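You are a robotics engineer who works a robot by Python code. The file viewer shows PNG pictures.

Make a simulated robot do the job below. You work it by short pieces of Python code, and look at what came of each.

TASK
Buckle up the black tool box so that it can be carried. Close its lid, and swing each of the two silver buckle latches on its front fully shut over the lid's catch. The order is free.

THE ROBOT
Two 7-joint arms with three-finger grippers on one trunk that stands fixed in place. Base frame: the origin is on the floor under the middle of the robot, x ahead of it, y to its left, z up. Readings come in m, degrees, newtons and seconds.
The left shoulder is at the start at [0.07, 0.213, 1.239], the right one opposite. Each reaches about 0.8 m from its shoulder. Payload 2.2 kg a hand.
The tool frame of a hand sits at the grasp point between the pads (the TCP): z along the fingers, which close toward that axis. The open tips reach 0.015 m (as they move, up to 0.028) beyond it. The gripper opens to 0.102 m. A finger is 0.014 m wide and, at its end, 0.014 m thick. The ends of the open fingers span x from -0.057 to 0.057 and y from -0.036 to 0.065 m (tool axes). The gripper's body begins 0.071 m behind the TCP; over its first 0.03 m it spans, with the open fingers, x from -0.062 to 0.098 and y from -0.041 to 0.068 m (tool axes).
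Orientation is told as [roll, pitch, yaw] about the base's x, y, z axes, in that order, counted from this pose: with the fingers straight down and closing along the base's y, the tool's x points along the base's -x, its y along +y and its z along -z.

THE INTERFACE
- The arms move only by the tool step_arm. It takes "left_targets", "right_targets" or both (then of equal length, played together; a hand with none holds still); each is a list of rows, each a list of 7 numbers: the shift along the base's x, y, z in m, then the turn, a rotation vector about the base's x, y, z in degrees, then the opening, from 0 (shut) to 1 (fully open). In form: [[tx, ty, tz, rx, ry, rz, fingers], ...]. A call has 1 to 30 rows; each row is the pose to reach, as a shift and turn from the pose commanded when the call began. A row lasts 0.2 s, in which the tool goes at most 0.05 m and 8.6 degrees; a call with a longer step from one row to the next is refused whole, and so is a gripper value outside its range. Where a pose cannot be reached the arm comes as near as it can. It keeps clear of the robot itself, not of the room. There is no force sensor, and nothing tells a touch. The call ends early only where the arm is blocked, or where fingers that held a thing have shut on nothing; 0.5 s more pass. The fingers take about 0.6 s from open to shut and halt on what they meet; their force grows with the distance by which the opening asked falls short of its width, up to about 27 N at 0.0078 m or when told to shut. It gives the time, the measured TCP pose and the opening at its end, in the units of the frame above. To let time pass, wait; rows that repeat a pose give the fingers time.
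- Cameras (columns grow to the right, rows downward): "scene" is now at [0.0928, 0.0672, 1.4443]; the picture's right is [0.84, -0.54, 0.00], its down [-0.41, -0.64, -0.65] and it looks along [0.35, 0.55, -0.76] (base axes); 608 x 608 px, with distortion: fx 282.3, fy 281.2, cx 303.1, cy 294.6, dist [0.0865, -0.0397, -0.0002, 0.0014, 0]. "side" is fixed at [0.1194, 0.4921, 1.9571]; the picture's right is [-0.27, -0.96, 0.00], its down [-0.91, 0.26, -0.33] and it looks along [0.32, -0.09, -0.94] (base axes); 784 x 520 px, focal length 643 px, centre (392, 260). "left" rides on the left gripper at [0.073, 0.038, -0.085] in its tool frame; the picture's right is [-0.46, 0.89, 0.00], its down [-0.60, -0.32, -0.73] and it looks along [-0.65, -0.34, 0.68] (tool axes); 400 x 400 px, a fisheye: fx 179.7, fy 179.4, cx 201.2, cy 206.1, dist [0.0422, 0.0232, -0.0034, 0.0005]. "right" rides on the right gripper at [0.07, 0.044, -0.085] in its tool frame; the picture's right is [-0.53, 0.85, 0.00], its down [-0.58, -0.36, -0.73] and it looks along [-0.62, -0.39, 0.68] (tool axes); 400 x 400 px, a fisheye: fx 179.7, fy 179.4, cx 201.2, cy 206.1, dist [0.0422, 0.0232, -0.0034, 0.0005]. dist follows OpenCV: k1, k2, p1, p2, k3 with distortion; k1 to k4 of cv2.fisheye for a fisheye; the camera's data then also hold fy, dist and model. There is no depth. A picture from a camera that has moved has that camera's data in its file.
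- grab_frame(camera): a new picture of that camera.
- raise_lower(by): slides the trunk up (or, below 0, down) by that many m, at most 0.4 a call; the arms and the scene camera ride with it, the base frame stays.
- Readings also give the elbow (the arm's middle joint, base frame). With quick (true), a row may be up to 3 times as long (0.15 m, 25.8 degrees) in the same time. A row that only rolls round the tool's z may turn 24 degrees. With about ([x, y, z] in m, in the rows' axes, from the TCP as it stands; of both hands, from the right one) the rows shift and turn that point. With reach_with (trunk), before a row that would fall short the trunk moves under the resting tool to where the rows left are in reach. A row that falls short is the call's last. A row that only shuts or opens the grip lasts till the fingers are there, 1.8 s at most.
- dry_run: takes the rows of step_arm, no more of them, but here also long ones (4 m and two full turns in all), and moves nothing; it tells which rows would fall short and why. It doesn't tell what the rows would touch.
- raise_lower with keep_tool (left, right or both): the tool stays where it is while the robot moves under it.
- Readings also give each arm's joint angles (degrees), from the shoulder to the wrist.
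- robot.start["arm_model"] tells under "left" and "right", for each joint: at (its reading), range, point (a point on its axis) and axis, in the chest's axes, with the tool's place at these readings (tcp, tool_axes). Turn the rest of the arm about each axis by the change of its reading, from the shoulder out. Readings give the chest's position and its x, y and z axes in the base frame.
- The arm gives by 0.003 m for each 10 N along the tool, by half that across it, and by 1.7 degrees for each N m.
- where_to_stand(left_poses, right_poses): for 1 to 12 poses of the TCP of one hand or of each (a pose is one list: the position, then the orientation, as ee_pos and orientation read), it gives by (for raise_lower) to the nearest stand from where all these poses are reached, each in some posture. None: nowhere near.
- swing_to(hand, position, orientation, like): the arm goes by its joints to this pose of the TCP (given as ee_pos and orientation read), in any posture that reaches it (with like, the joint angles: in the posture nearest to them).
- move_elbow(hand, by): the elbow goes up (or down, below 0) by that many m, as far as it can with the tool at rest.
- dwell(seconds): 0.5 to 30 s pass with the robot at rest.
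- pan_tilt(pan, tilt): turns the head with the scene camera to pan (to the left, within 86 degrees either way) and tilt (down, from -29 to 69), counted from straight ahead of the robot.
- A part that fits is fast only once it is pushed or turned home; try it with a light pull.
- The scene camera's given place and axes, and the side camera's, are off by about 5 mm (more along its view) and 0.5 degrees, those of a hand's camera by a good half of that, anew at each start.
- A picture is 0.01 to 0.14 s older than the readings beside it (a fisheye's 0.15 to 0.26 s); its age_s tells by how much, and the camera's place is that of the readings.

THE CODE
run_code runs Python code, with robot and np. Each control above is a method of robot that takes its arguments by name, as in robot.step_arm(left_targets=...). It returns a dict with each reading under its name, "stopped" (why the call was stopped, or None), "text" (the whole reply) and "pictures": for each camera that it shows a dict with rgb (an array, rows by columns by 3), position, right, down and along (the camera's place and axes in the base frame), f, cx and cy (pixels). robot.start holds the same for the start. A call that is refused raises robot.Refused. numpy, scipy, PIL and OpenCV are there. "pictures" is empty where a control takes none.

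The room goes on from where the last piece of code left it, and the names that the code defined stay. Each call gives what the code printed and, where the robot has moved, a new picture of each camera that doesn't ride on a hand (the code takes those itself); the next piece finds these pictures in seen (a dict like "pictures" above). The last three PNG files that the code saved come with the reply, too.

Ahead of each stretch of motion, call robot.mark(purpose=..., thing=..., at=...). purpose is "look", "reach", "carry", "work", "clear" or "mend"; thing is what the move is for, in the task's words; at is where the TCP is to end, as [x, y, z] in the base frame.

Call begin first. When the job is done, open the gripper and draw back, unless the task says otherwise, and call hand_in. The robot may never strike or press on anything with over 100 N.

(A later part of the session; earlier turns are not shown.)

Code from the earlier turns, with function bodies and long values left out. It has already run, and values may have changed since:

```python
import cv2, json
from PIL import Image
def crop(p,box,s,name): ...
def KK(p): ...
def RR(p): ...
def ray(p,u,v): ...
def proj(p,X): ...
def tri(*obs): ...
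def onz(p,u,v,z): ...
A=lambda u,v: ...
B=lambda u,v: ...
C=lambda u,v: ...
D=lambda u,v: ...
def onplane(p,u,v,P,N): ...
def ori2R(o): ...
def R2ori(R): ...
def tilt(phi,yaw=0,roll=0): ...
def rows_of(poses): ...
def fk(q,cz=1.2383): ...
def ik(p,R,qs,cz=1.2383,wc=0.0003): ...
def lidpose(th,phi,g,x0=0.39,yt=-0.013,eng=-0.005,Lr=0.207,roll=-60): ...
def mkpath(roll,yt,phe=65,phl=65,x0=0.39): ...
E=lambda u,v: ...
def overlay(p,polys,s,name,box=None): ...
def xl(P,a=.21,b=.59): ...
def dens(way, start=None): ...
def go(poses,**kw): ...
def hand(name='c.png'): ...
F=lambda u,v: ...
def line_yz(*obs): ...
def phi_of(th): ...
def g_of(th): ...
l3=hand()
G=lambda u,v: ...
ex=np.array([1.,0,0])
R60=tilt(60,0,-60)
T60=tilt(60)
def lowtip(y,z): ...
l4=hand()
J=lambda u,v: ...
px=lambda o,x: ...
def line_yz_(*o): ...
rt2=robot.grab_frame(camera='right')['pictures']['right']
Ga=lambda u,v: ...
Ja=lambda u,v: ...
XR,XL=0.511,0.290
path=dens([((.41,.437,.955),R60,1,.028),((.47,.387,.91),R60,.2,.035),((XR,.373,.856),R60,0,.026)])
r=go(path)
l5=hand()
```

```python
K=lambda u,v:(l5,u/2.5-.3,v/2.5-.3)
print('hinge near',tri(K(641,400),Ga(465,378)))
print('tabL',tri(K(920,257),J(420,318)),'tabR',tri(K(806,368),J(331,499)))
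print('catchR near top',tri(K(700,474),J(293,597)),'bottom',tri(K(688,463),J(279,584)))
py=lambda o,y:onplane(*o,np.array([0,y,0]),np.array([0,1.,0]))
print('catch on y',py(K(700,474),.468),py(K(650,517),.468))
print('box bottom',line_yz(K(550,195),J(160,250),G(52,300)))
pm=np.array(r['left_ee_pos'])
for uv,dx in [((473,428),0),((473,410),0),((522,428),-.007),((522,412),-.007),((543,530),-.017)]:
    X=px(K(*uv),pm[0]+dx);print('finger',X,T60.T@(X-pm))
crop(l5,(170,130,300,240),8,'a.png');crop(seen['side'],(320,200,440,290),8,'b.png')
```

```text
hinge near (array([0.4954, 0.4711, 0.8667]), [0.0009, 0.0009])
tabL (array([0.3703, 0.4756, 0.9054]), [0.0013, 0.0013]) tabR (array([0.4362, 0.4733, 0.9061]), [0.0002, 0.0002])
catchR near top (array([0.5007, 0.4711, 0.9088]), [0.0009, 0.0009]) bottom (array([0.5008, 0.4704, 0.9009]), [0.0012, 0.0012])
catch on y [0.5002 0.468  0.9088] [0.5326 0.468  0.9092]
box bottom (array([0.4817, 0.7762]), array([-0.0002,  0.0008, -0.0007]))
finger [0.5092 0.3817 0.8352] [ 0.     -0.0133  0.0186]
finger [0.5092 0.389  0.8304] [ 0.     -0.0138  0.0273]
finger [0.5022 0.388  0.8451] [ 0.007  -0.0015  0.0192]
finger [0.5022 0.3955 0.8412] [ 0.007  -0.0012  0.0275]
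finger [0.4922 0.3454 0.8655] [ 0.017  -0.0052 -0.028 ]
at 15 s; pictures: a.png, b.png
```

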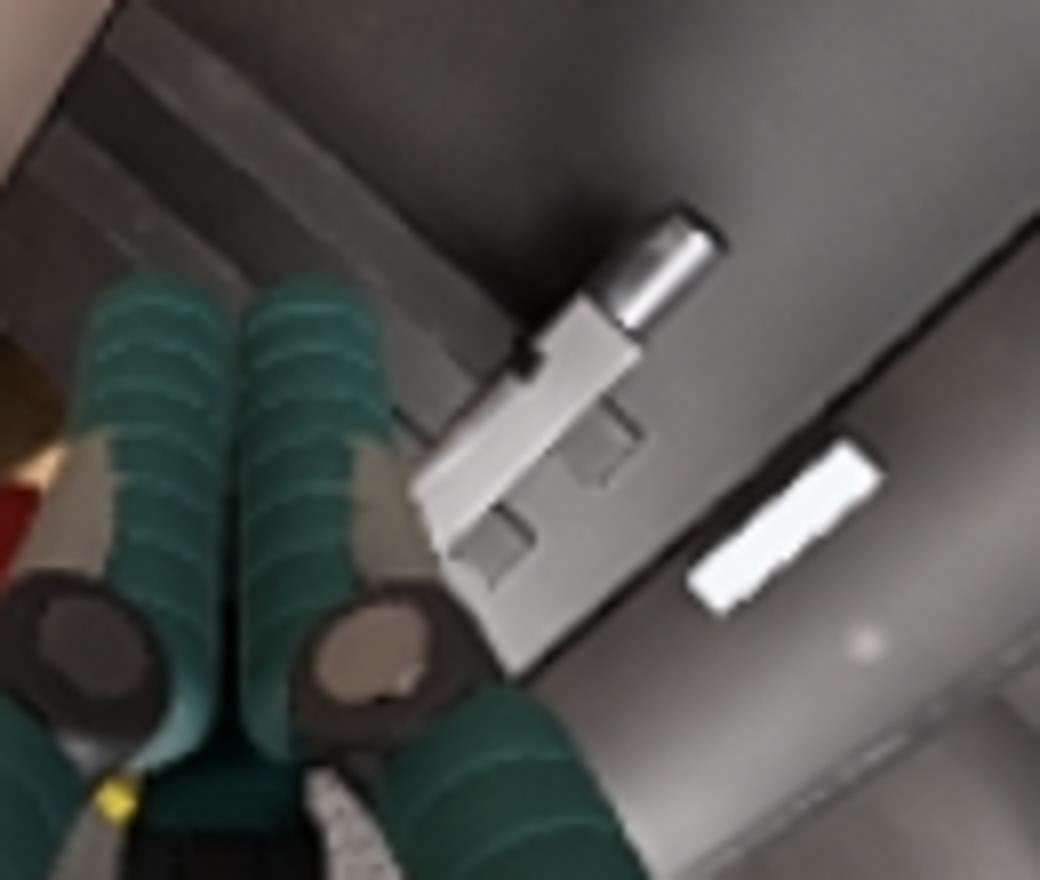

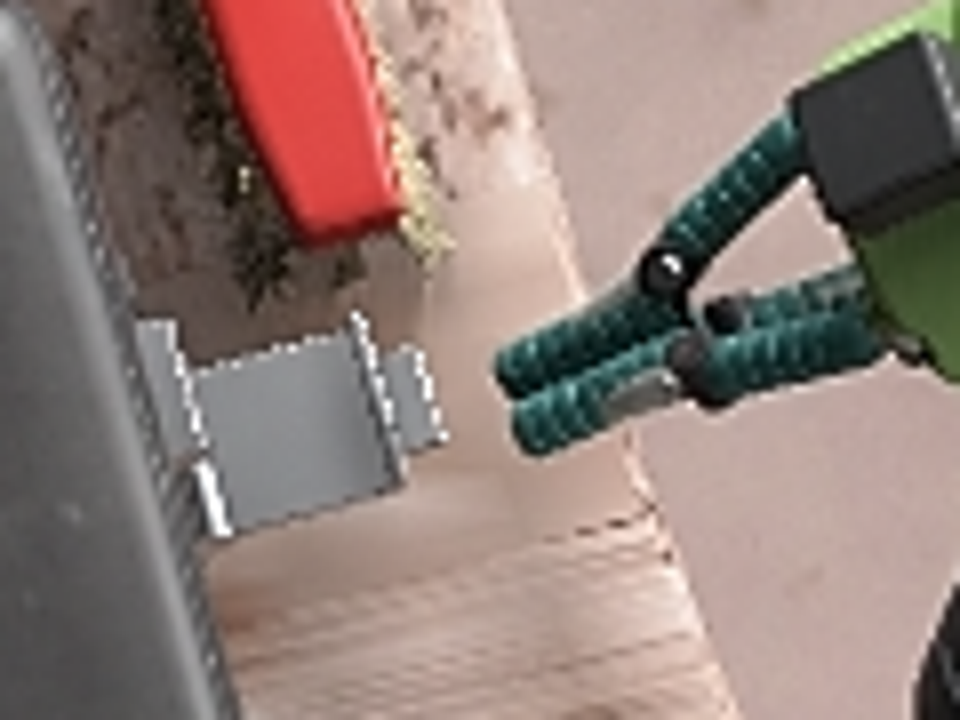

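```python
XR=0.514
def uptip(x,y,z,T=T60): return np.array([x,y,z])+0.001*T[:,1]-0.020*T[:,2]
def larc(a,hy=.472,hz=.867,rho=.038,d=.0135):
    a=np.radians(a);return hy-rho*np.cos(a)-d*np.sin(a),hz+rho*np.sin(a)-d*np.cos(a)
way=[(uptip(XR,.412,.832),R60,0,.025),(uptip(XR,.430,.832),R60,0,.02)]
way+=[(uptip(XR,*larc(a)),R60,0,.02) for a in (-5,15,35,52,66,76,83,88,92)]
path=dens(way)
for p in path: print(p[0])
robot.mark(purpose='work',thing='far silver buckle latch',at=path[-1][0].tolist())
side5=seen['side']
r=go(path);l6=hand();crop(l6,(140,110,270,220),8,'a.png')
```

```text
[0.5125 0.3841 0.8494]
[0.514  0.3952 0.8429]
[0.514  0.4132 0.8429]
[0.514  0.4185 0.8611]
[0.514  0.415  0.8747]
[0.514  0.4163 0.8886]
[0.514  0.4211 0.8995]
[0.514  0.4274 0.9071]
[0.514  0.4329 0.9115]
[0.514  0.4371 0.9139]
[0.514  0.4404 0.9154]
[0.514  0.443  0.9163]
stopped None cmd [0.514  0.443  0.9163] [ 40.8934 -48.5904  40.8934]
t: 17.9
left_ee_pos: [0.5144, 0.4407, 0.9164]
left_orientation: [40.6, -48.7, 41.2]
left_grip_width: 0.0001
left_joint angles: [81.3, 37.2, -120.2, 74.9, -130.6, 98.2, -69.4]
left_elbow: [0.3214, 0.3755, 1.1848]
left joints allow a turn about the tool's z of: [110.0, -260.0]
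chest position: [0.001, 0.0002, 1.2391]
at 18 s; pictures: scene, side, c.png, a.png
```

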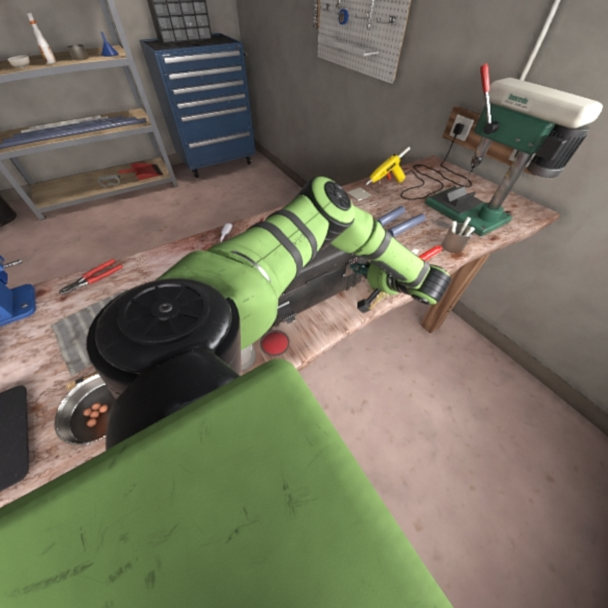

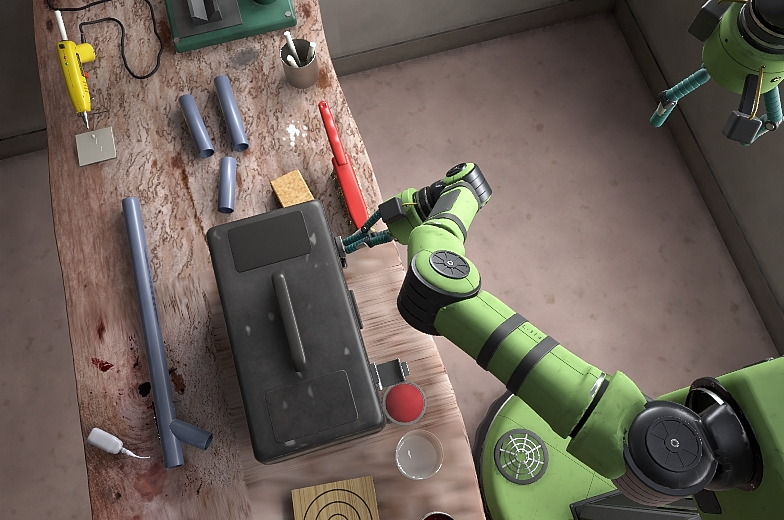

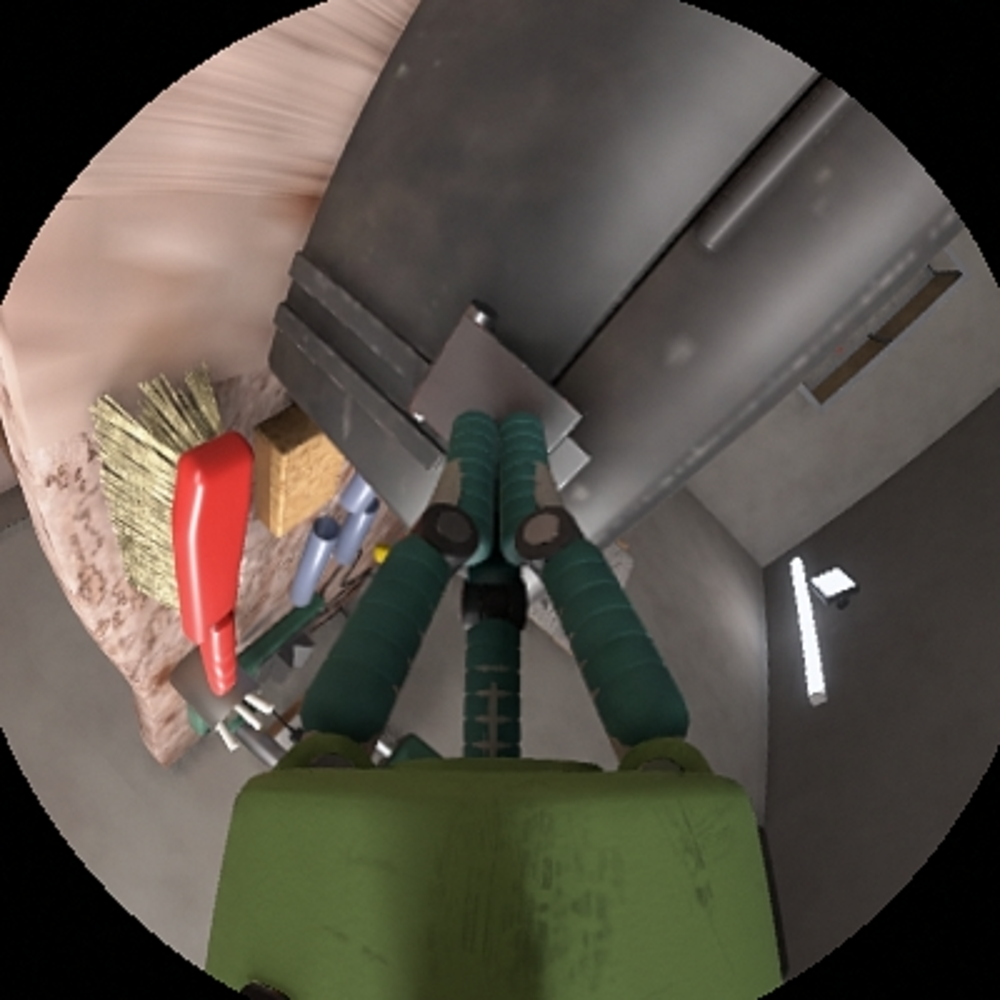

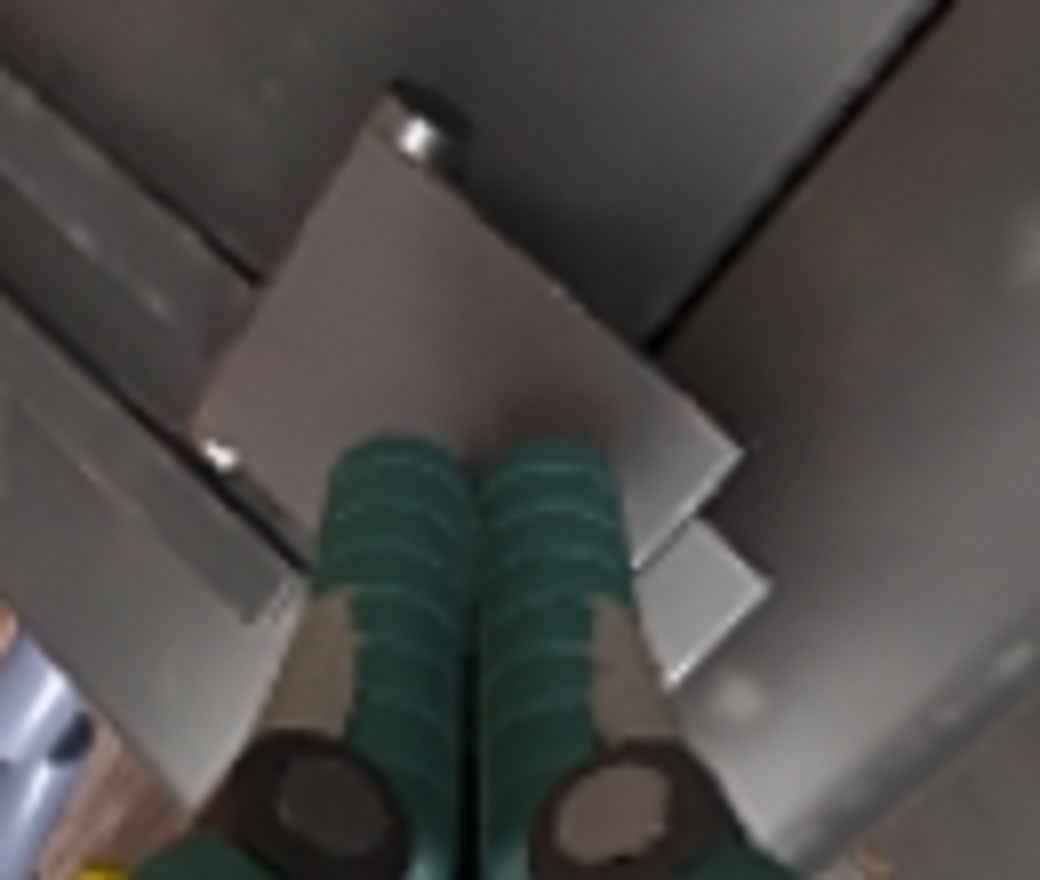

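```python
M=lambda u,v:(l6,u/2.5-.3,v/2.5-.3)
Ma=lambda u,v:(l6,140+u/8-.5,110+v/8-.5)
for x in (.495,.498,.501):
    a=px(Ma(372,118),x);b=px(Ma(742,455),x);h=px(Ma(432,108),x-.001);t=px(Ma(772,586),x+.007)
    print(x,'root',a,'top',b,'hinge',h,'tab',t,'lean',np.degrees(np.arctan2(a[1]-b[1],b[2]-a[2])))
print('tabR',px(M(707,241),.437))
print('seam',onz(*M(620,305),.899),onz(*M(790,108),.899))
print('bottom',onz(*M(340,155),.776),onz(*M(400,35),.776))
a=px(M(293,270),.545);b=px(M(412,388),.545);print('rib',a,b)
crop(seen['side'],(320,210,400,280),12,'b.png')
crop(seen['scene'],(330,240,410,310),12,'a.png')
rt2=robot.grab_frame(camera='right')['pictures']['right'];crop(rt2,(310,20,400,110),10,'c.png')
```

```text
0.495 root [0.495  0.4673 0.8679] top [0.495  0.4651 0.9155] hinge [0.494  0.4774 0.8686] tab [0.502  0.4641 0.9256] lean 2.68542544453551
0.498 root [0.498  0.4748 0.8648] top [0.498  0.4725 0.9153] hinge [0.497  0.4857 0.8655] tab [0.505  0.4705 0.926 ] lean 2.6854254445354786
0.501 root [0.501  0.4824 0.8617] top [0.501  0.4798 0.9151] hinge [0.5    0.494  0.8624] tab [0.508  0.4769 0.9263] lean 2.6854254445355092
tabR [0.437  0.465  0.9091]
seam [0.4689 0.4983 0.899 ] [0.3878 0.4932 0.899 ]
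bottom [0.4832 0.4872 0.776 ] [0.4325 0.487  0.776 ]
rib [0.545  0.498  0.7647] [0.545  0.4908 0.8555]
at 18 s; pictures: b.png, a.png, c.png
```

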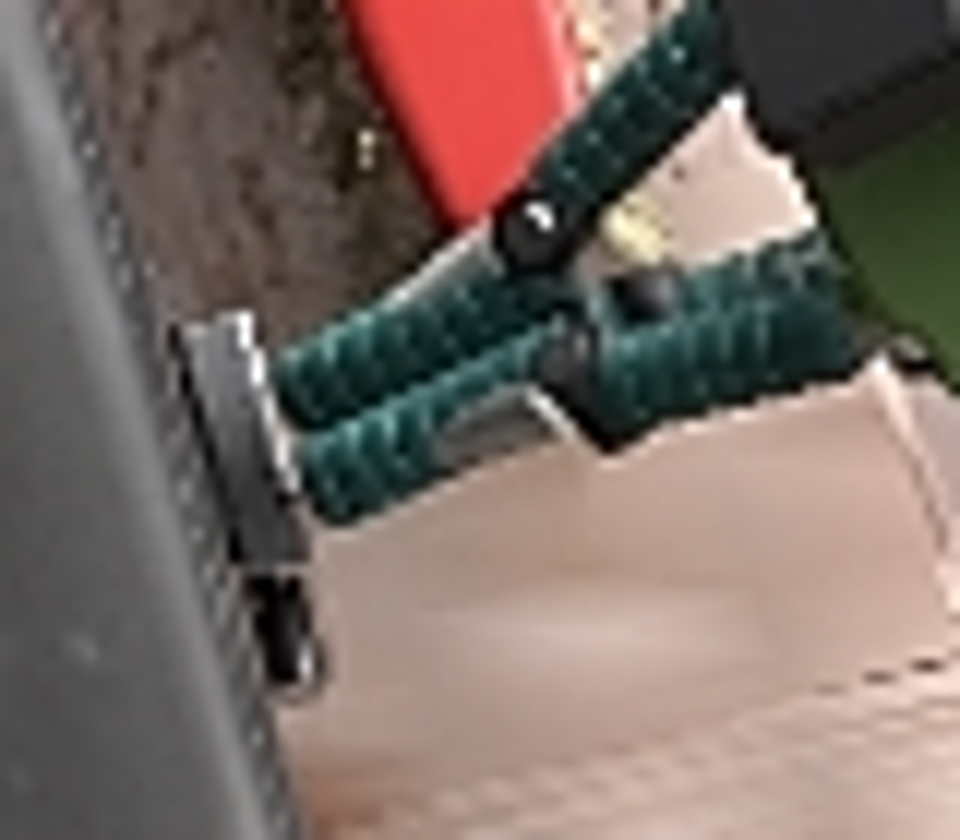

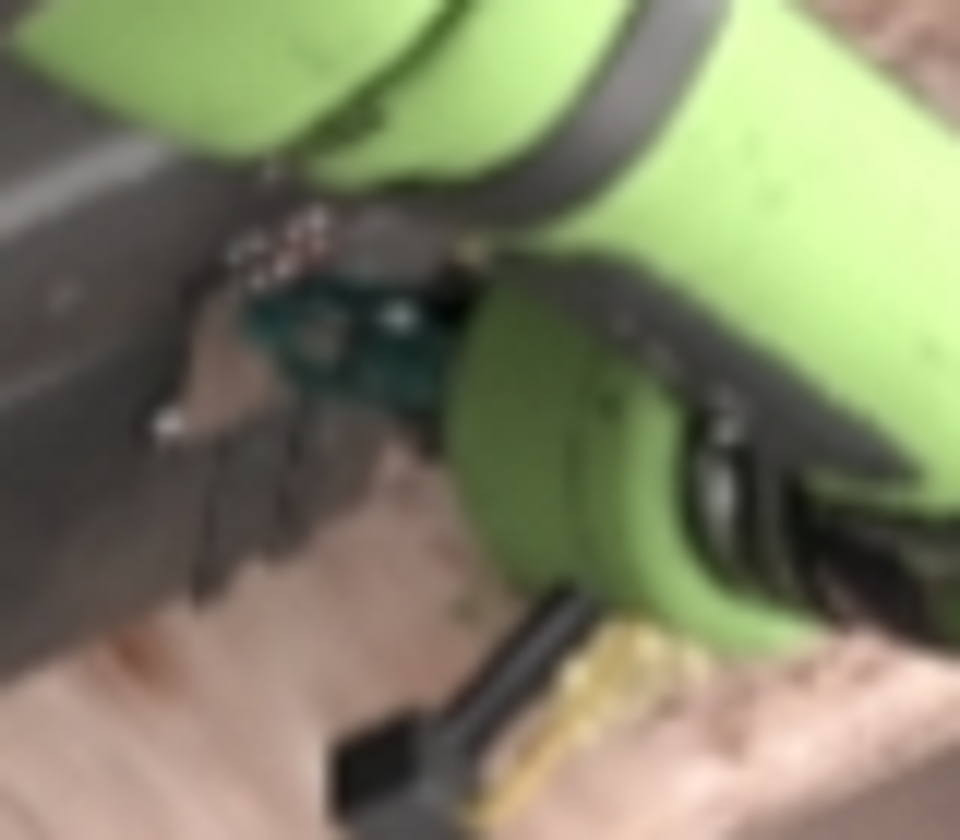

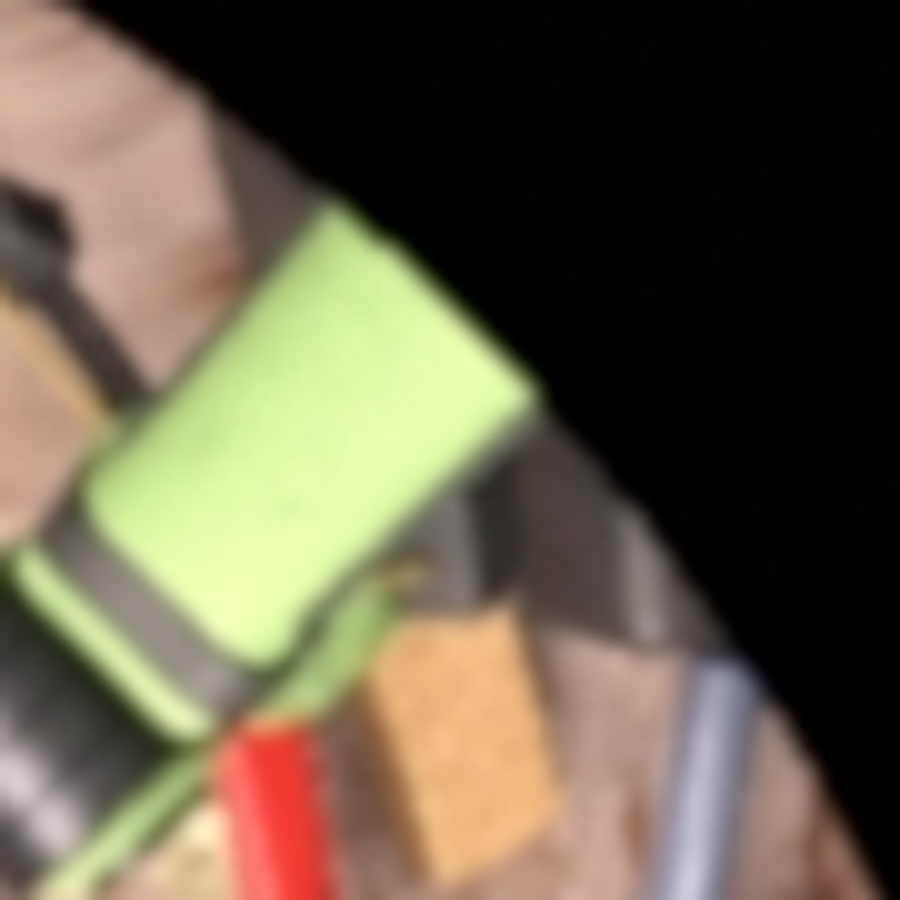

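```python
def rectify(p,O,ax,ay,w,h,res):
    u,v=np.meshgrid(np.arange(w),np.arange(h))
    X=np.array(O)+u.reshape(-1,1)*res*np.array(ax)+v.reshape(-1,1)*res*np.array(ay)
    c=(X-p['position'])@RR(p).T
    uv=proj(p,X) if p.get('model') else np.stack([p['f']*c[:,0]/c[:,2]+p['cx'],p['f']*c[:,1]/c[:,2]+p['cy']],1)
    uv=uv.reshape(h,w,2).astype(np.float32)
    return cv2.remap(p['rgb'],uv[...,0],uv[...,1],cv2.INTER_CUBIC)
def gam(a,g=.6): return (255*(a/255.)**g).astype(np.uint8)
side6=seen['side']
def topview(p,xc,z=.91):
    im=gam(rectify(p,[xc+.045,.51,z],[0,-1,0],[-1,0,0],550,500,.0002))
    for y in np.arange(.41,.51,.01): cv2.line(im,(int(round((.51-y)/.0002)),0),(int(round((.51-y)/.0002)),25),(255,255,0),1)
    return im
Image.fromarray(np.vstack([np.hstack([topview(side5,.51),topview(side5,.29)]),np.hstack([topview(side6,.51),topview(side6,.29)])])).save('a.png')
im=gam(l6['rgb'],.6);crop(im,(155,110,245,200),11,'b.png')
```

```text
at 18 s; pictures: a.png, b.png
```

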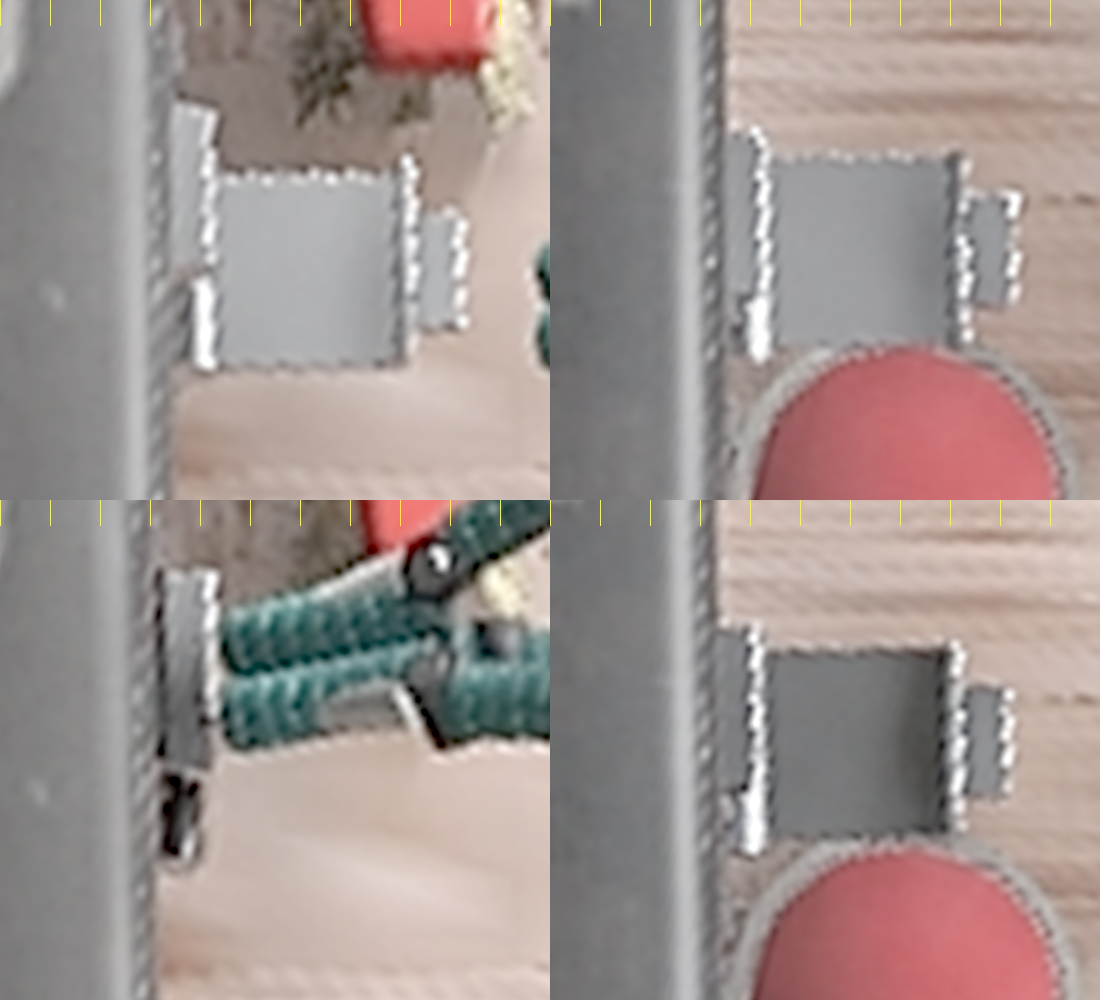

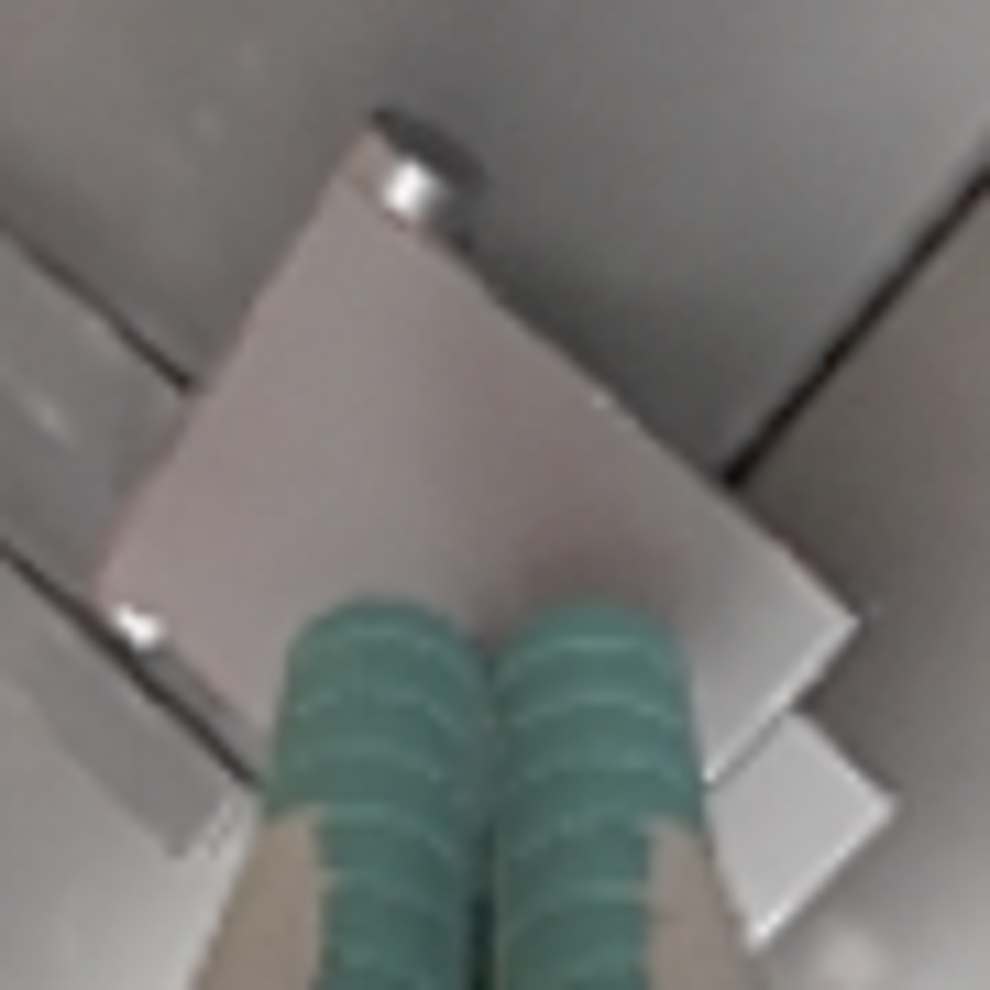

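```python
XL=0.288
path=dens([((.505,.42,.918),R60,0,.025),((.40,.385,.89),R60,0,.04),((.32,.373,.865),R60,0,.035),((XL,.376,.853),R60,0,.02)])
wayL=[(uptip(XL,.413,.834),R60,0,.025),(uptip(XL,.431,.834),R60,0,.02)]+[(uptip(XL,*larc(a,hy=.473)),R60,0,.02) for a in (-5,15,35,52,66,76,83,88,91)]
print(robot.dry_run(left_targets=rows_of(path+dens(wayL,path[-1])))['text'])
robot.mark(purpose='reach',thing='near silver buckle latch',at=path[-1][0].tolist())
r=go(path);l7=hand();side7=seen['side']
Image.fromarray(np.vstack([np.hstack([topview(side6,.51),topview(side6,.29)]),np.hstack([topview(side7,.51),topview(side7,.29)])])).save('a.png')
```

```text
every row is in reach
stopped None cmd [0.288 0.376 0.853] [ 40.8934 -48.5904  40.8934]
t: 20.3
left_ee_pos: [0.2889, 0.3759, 0.853]
left_orientation: [40.8, -48.9, 41.2]
left_grip_width: 0.0001
left_joint angles: [67.8, 44.5, -127.2, 116.3, -133.1, 115.1, -27.6]
left_elbow: [0.279, 0.4053, 1.1356]
left joints allow a turn about the tool's z of: [150.0, -200.0]
chest position: [0.0007, 0.0005, 1.2396]
at 20 s; pictures: scene, side, c.png, a.png
```

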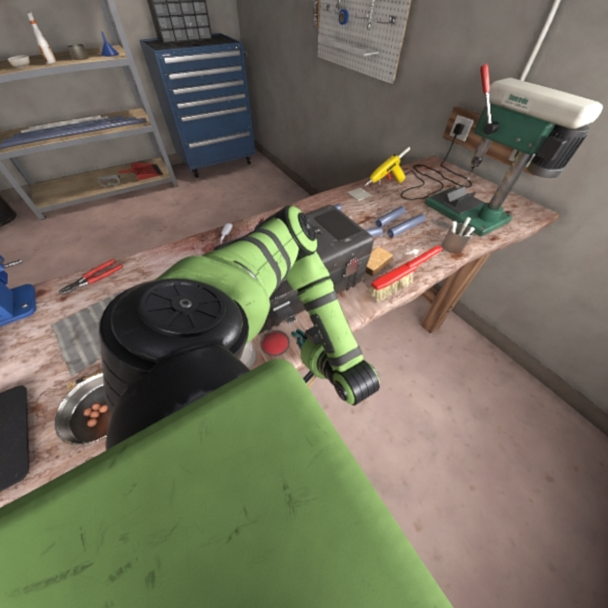

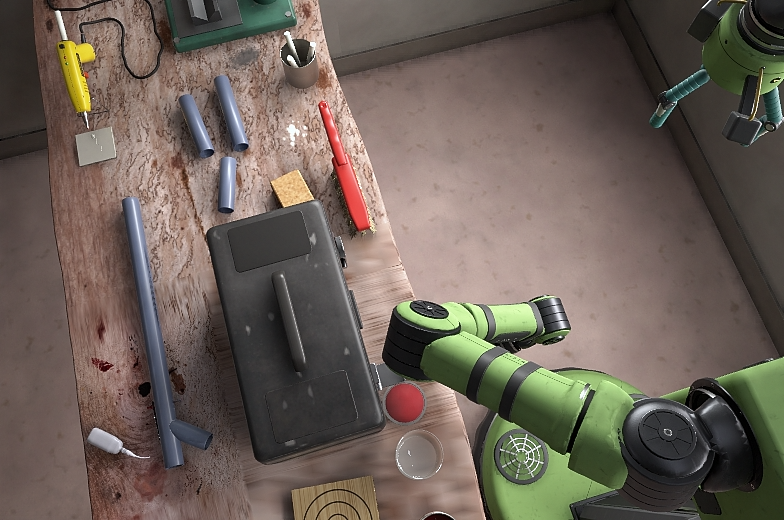

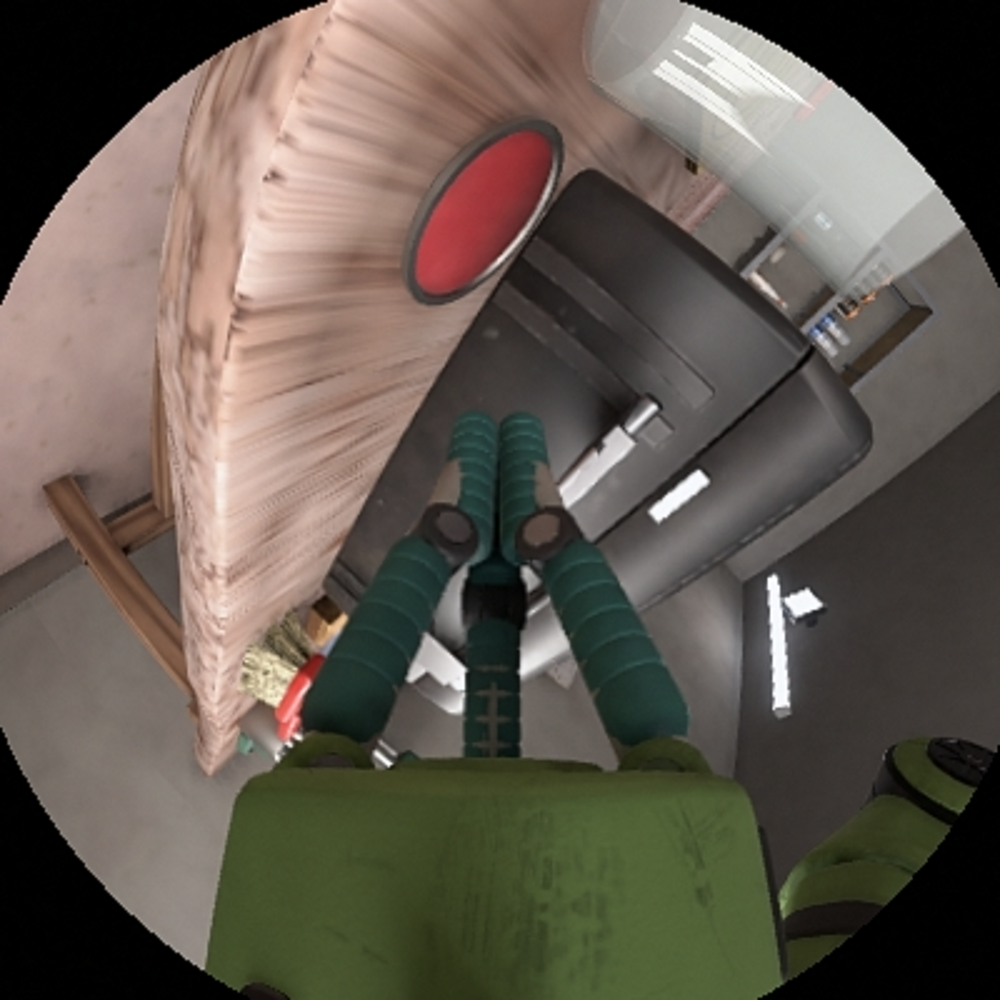

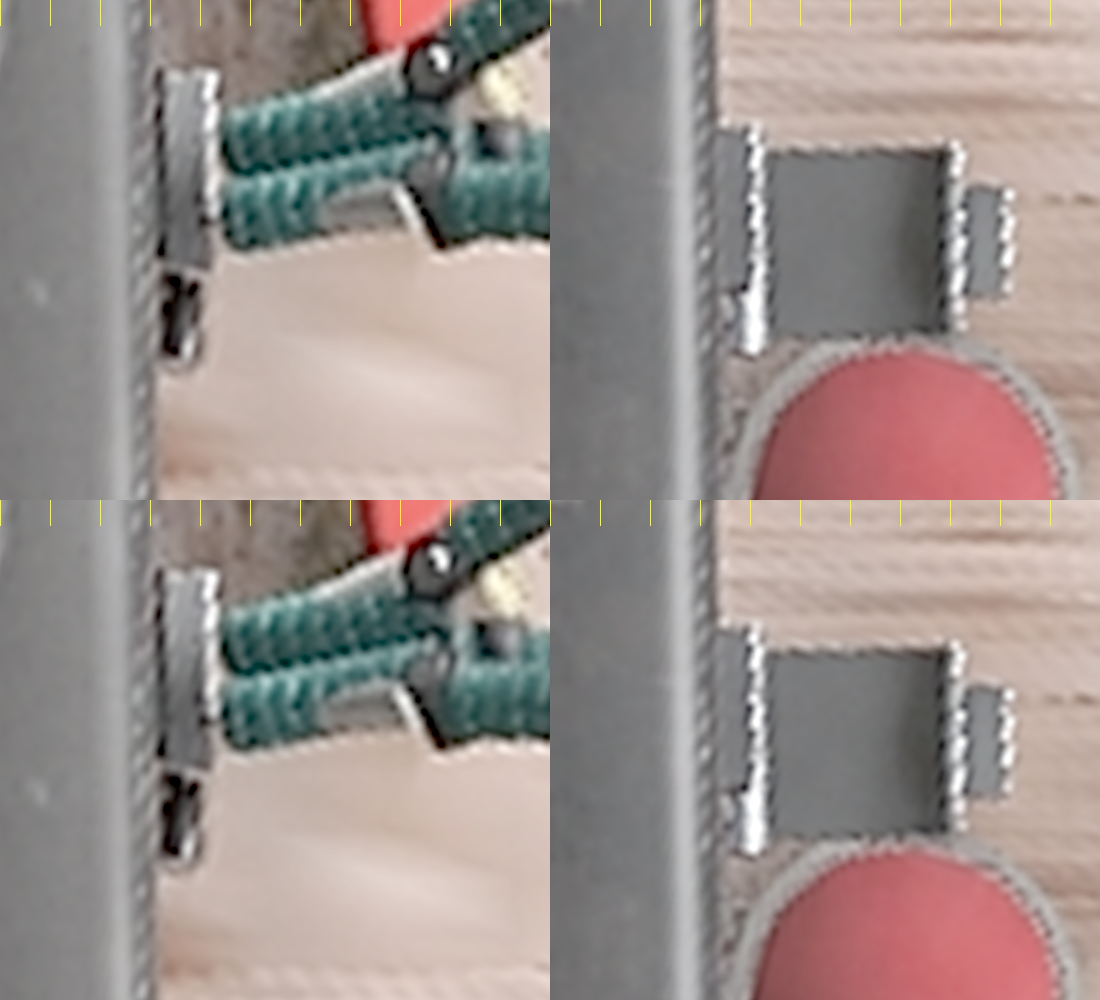

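```python
side7=seen['side']
Image.fromarray(np.hstack([topview(side6,.51),topview(side7,.51)])).save('a.png')
N=lambda u,v:(l7,u/2.5-.3,v/2.5-.3)
print('catch',py(N(710,483),.468),py(N(657,524),.468),'hinge',py(N(654,405),.472))
print('was  ',py(K(700,474),.468),py(K(650,517),.468),'hinge',py(K(641,400),.472))
crop(l7,(140,230,220,300),10,'b.png')
```

```text
catch [0.2755 0.468  0.9113] [0.3078 0.468  0.9107] hinge [0.2699 0.472  0.8703]
was   [0.5002 0.468  0.9088] [0.5326 0.468  0.9092] hinge [0.4963 0.472  0.8675]
at 20 s; pictures: a.png, b.png
```

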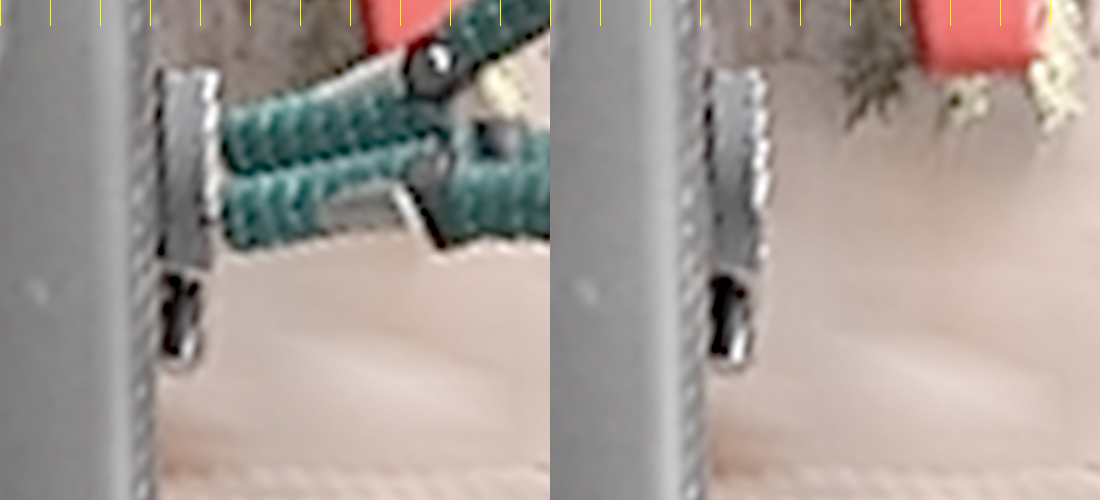

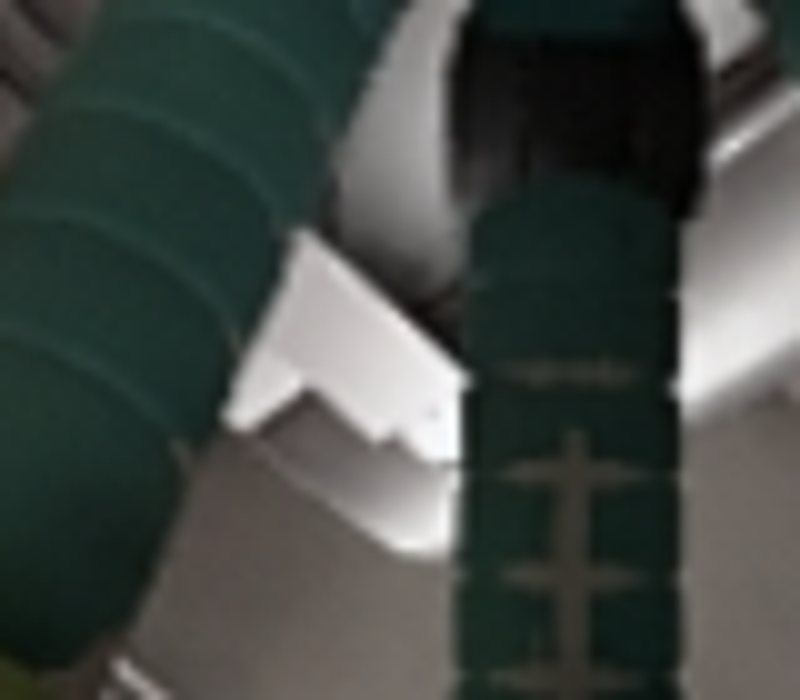

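```python
XL=0.290
wayL=[(uptip(XL,.413,.835),R60,0,.025),(uptip(XL,.431,.835),R60,0,.02)]
for a in (-5,15,35,52,66,76,83,88,91.5):
    ph=np.interp(a,[-5,66],[60,56])
    wayL.append((uptip(XL,*larc(a,hz=.869),T=tilt(ph)),tilt(ph,0,-60),0,.02))
path=dens(wayL)
robot.mark(purpose='work',thing='near silver buckle latch',at=path[-1][0].tolist())
r=go(path);l8=hand();crop(l8,(140,110,270,220),8,'b.png')
side8=robot.grab_frame(camera='side')['pictures']['side']
Image.fromarray(np.hstack([topview(side8,.51),topview(side8,.29)])).save('a.png')
```

```text
stopped None cmd [0.29   0.4435 0.9194] [ 36.5488 -45.8869  44.0847]
t: 23.0
left_ee_pos: [0.2907, 0.442, 0.9198]
left_orientation: [36.5, -45.7, 44.0]
left_grip_width: 0.0001
left_joint angles: [83.3, 65.3, -131.2, 129.0, -139.0, 111.9, -43.0]
left_elbow: [0.2128, 0.4788, 1.2058]
left joints allow a turn about the tool's z of: [130.0, -220.0]
chest position: [-0.0004, -0.002, 1.2401]
at 23 s; pictures: scene, side, c.png, b.png, a.png
```

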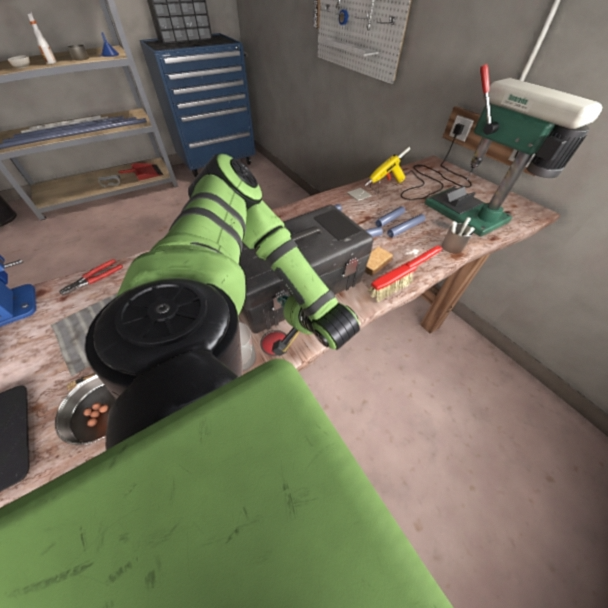

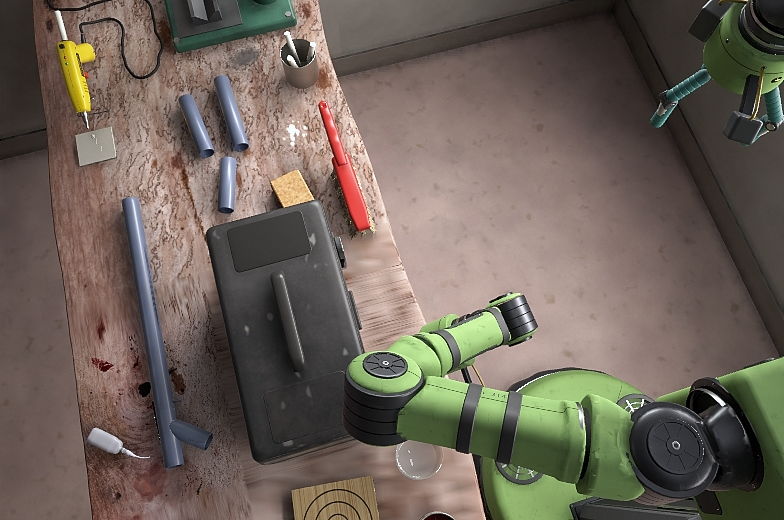

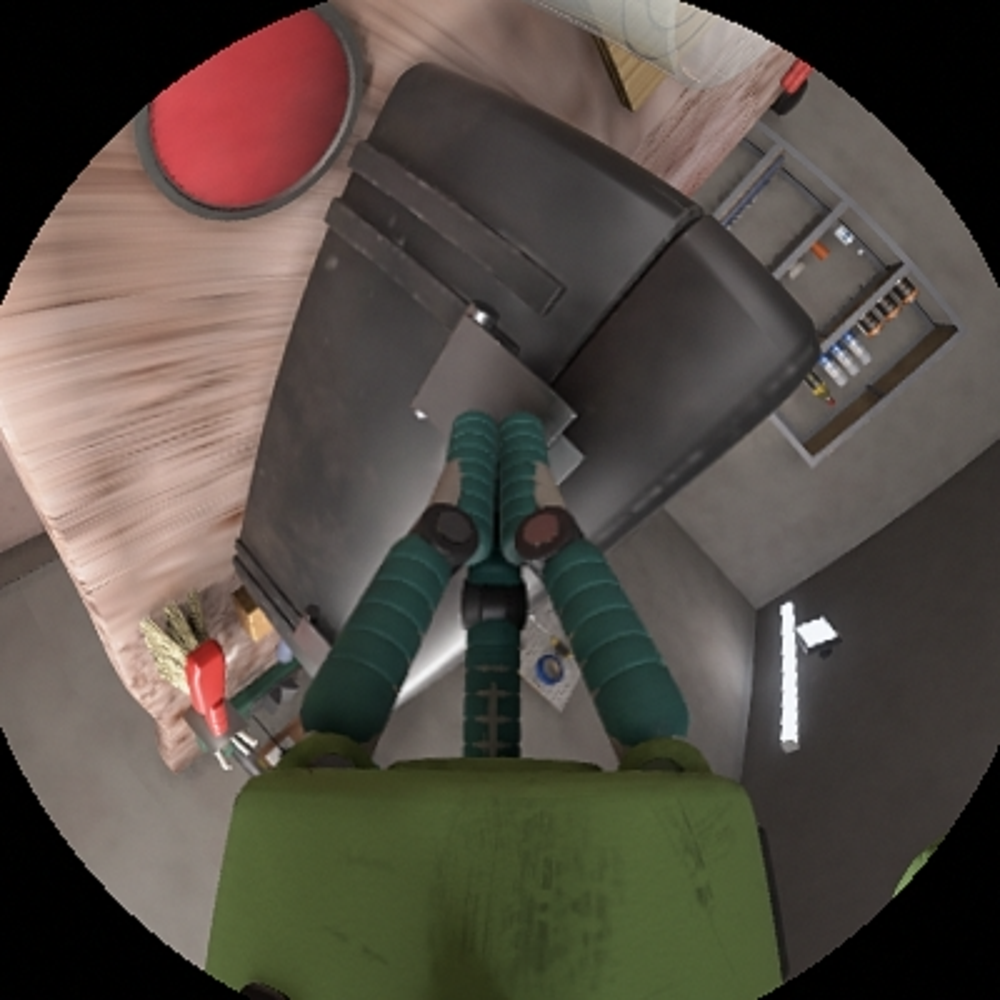

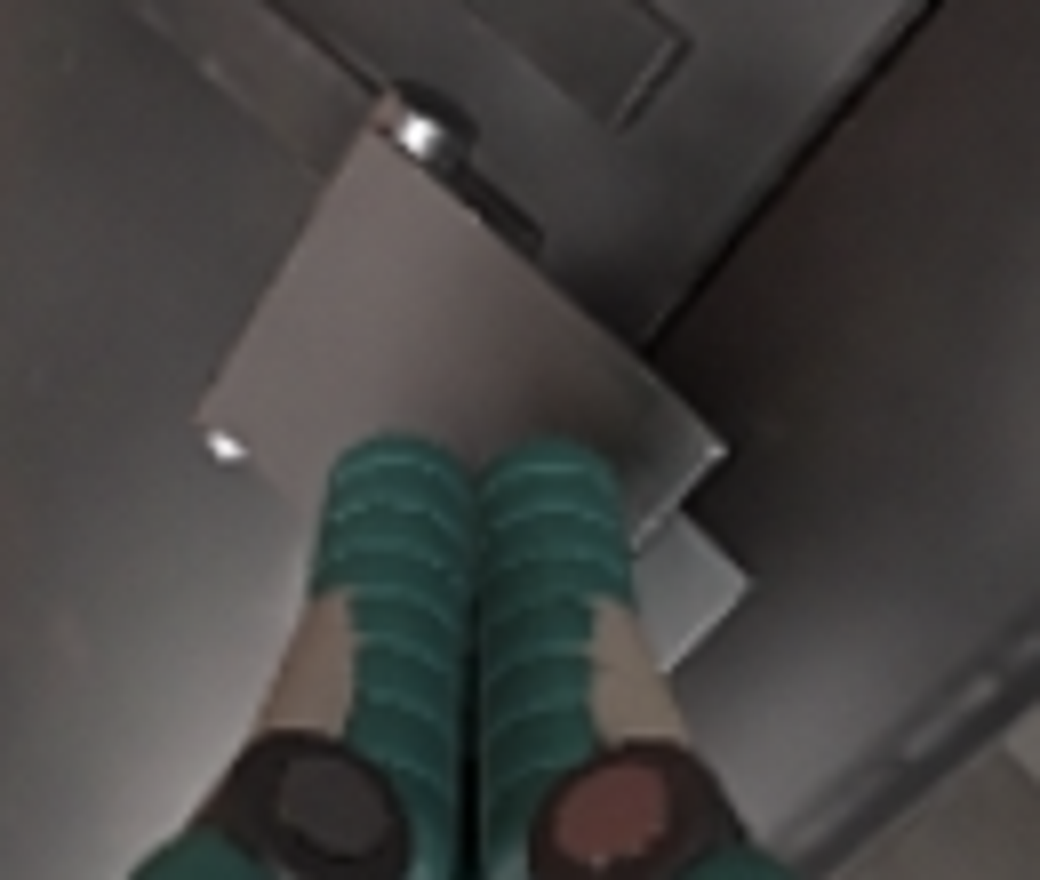

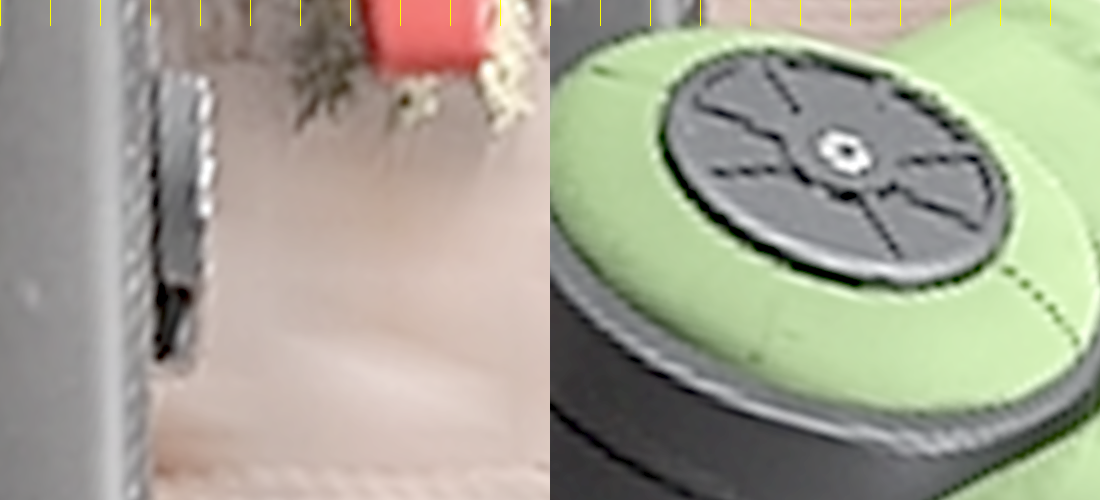

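```python
Oa=lambda u,v:(l8,140+u/8-.5,110+v/8-.5)
O=lambda u,v:(l8,u/2.5-.3,v/2.5-.3)
a=px(Oa(372,128),.272);b=px(Oa(727,452),.272);print(a,b,np.degrees(np.arctan2(a[1]-b[1],b[2]-a[2])))
a=px(O(360,143),.256);b=px(O(565,287),.256);print('rib',a,b,np.degrees(np.arctan2(a[1]-b[1],b[2]-a[2])))
def front(p,xc,y): return gam(rectify(p,[xc-.06,y,.95],[1,0,0],[0,0,-1],480,700,.00025))
Image.fromarray(np.hstack([front(l8,.29,.465),front(l6,.514,.465)])).save('a.png')
```

```text
[0.272  0.4711 0.8669] [0.272  0.4713 0.9153] -0.2827043452280821
rib [0.256  0.5163 0.7426] [0.256  0.525  0.8708] -3.892605027002222
at 23 s; pictures: a.png
```

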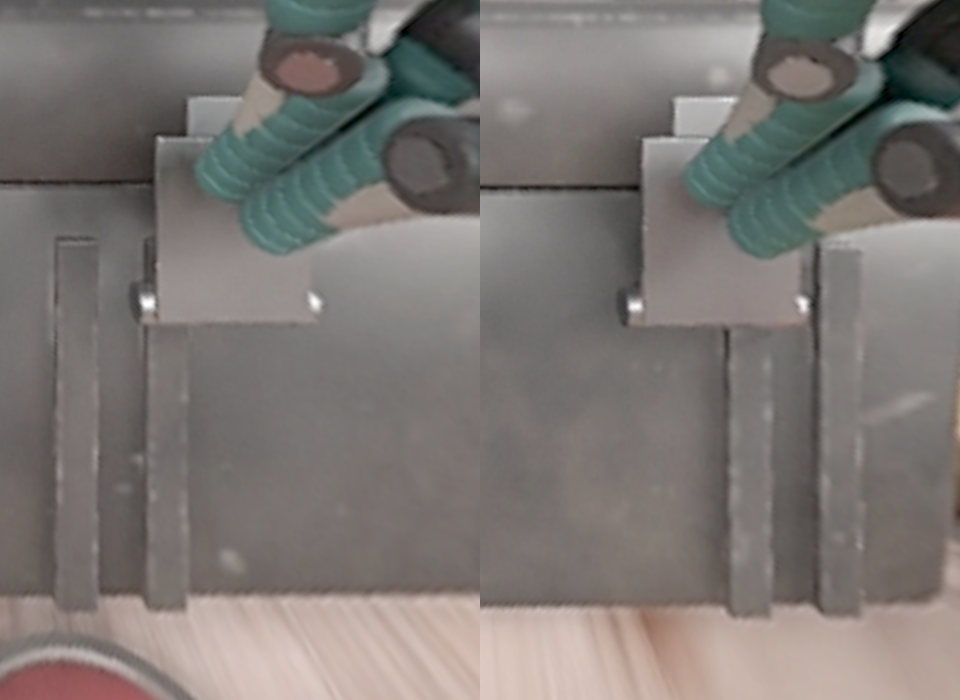

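```python
path=dens([((.295,.415,.93),tilt(56,0,-60),0,.02),((.42,.325,.96),tilt(52,0,-60),1,.032)])
robot.mark(purpose='clear',thing='black tool box',at=path[-1][0].tolist())
r=go(path);l9=hand()
side9=robot.grab_frame(camera='side')['pictures']['side']
Image.fromarray(np.hstack([topview(side9,.51),topview(side9,.29)])).save('a.png')
Image.fromarray(gam(rectify(l9,[.18,.467,.98],[1,0,0],[0,0,-1],1100,550,.0004))).save('b.png')
```

```text
stopped None cmd [0.42  0.325 0.96 ] [ 32.6181 -43.0344  46.8393]
t: 24.9
left_ee_pos: [0.4197, 0.3246, 0.9593]
left_orientation: [32.7, -42.9, 46.9]
left_grip_width: 0.0998
left_joint angles: [94.0, 36.6, -124.8, 108.7, -111.5, 108.6, -44.8]
left_elbow: [0.3263, 0.3734, 1.2425]
left joints allow a turn about the tool's z of: [130.0, -220.0]
chest position: [-0.0001, -0.0016, 1.2402]
at 25 s; pictures: scene, side, c.png, a.png, b.png
```

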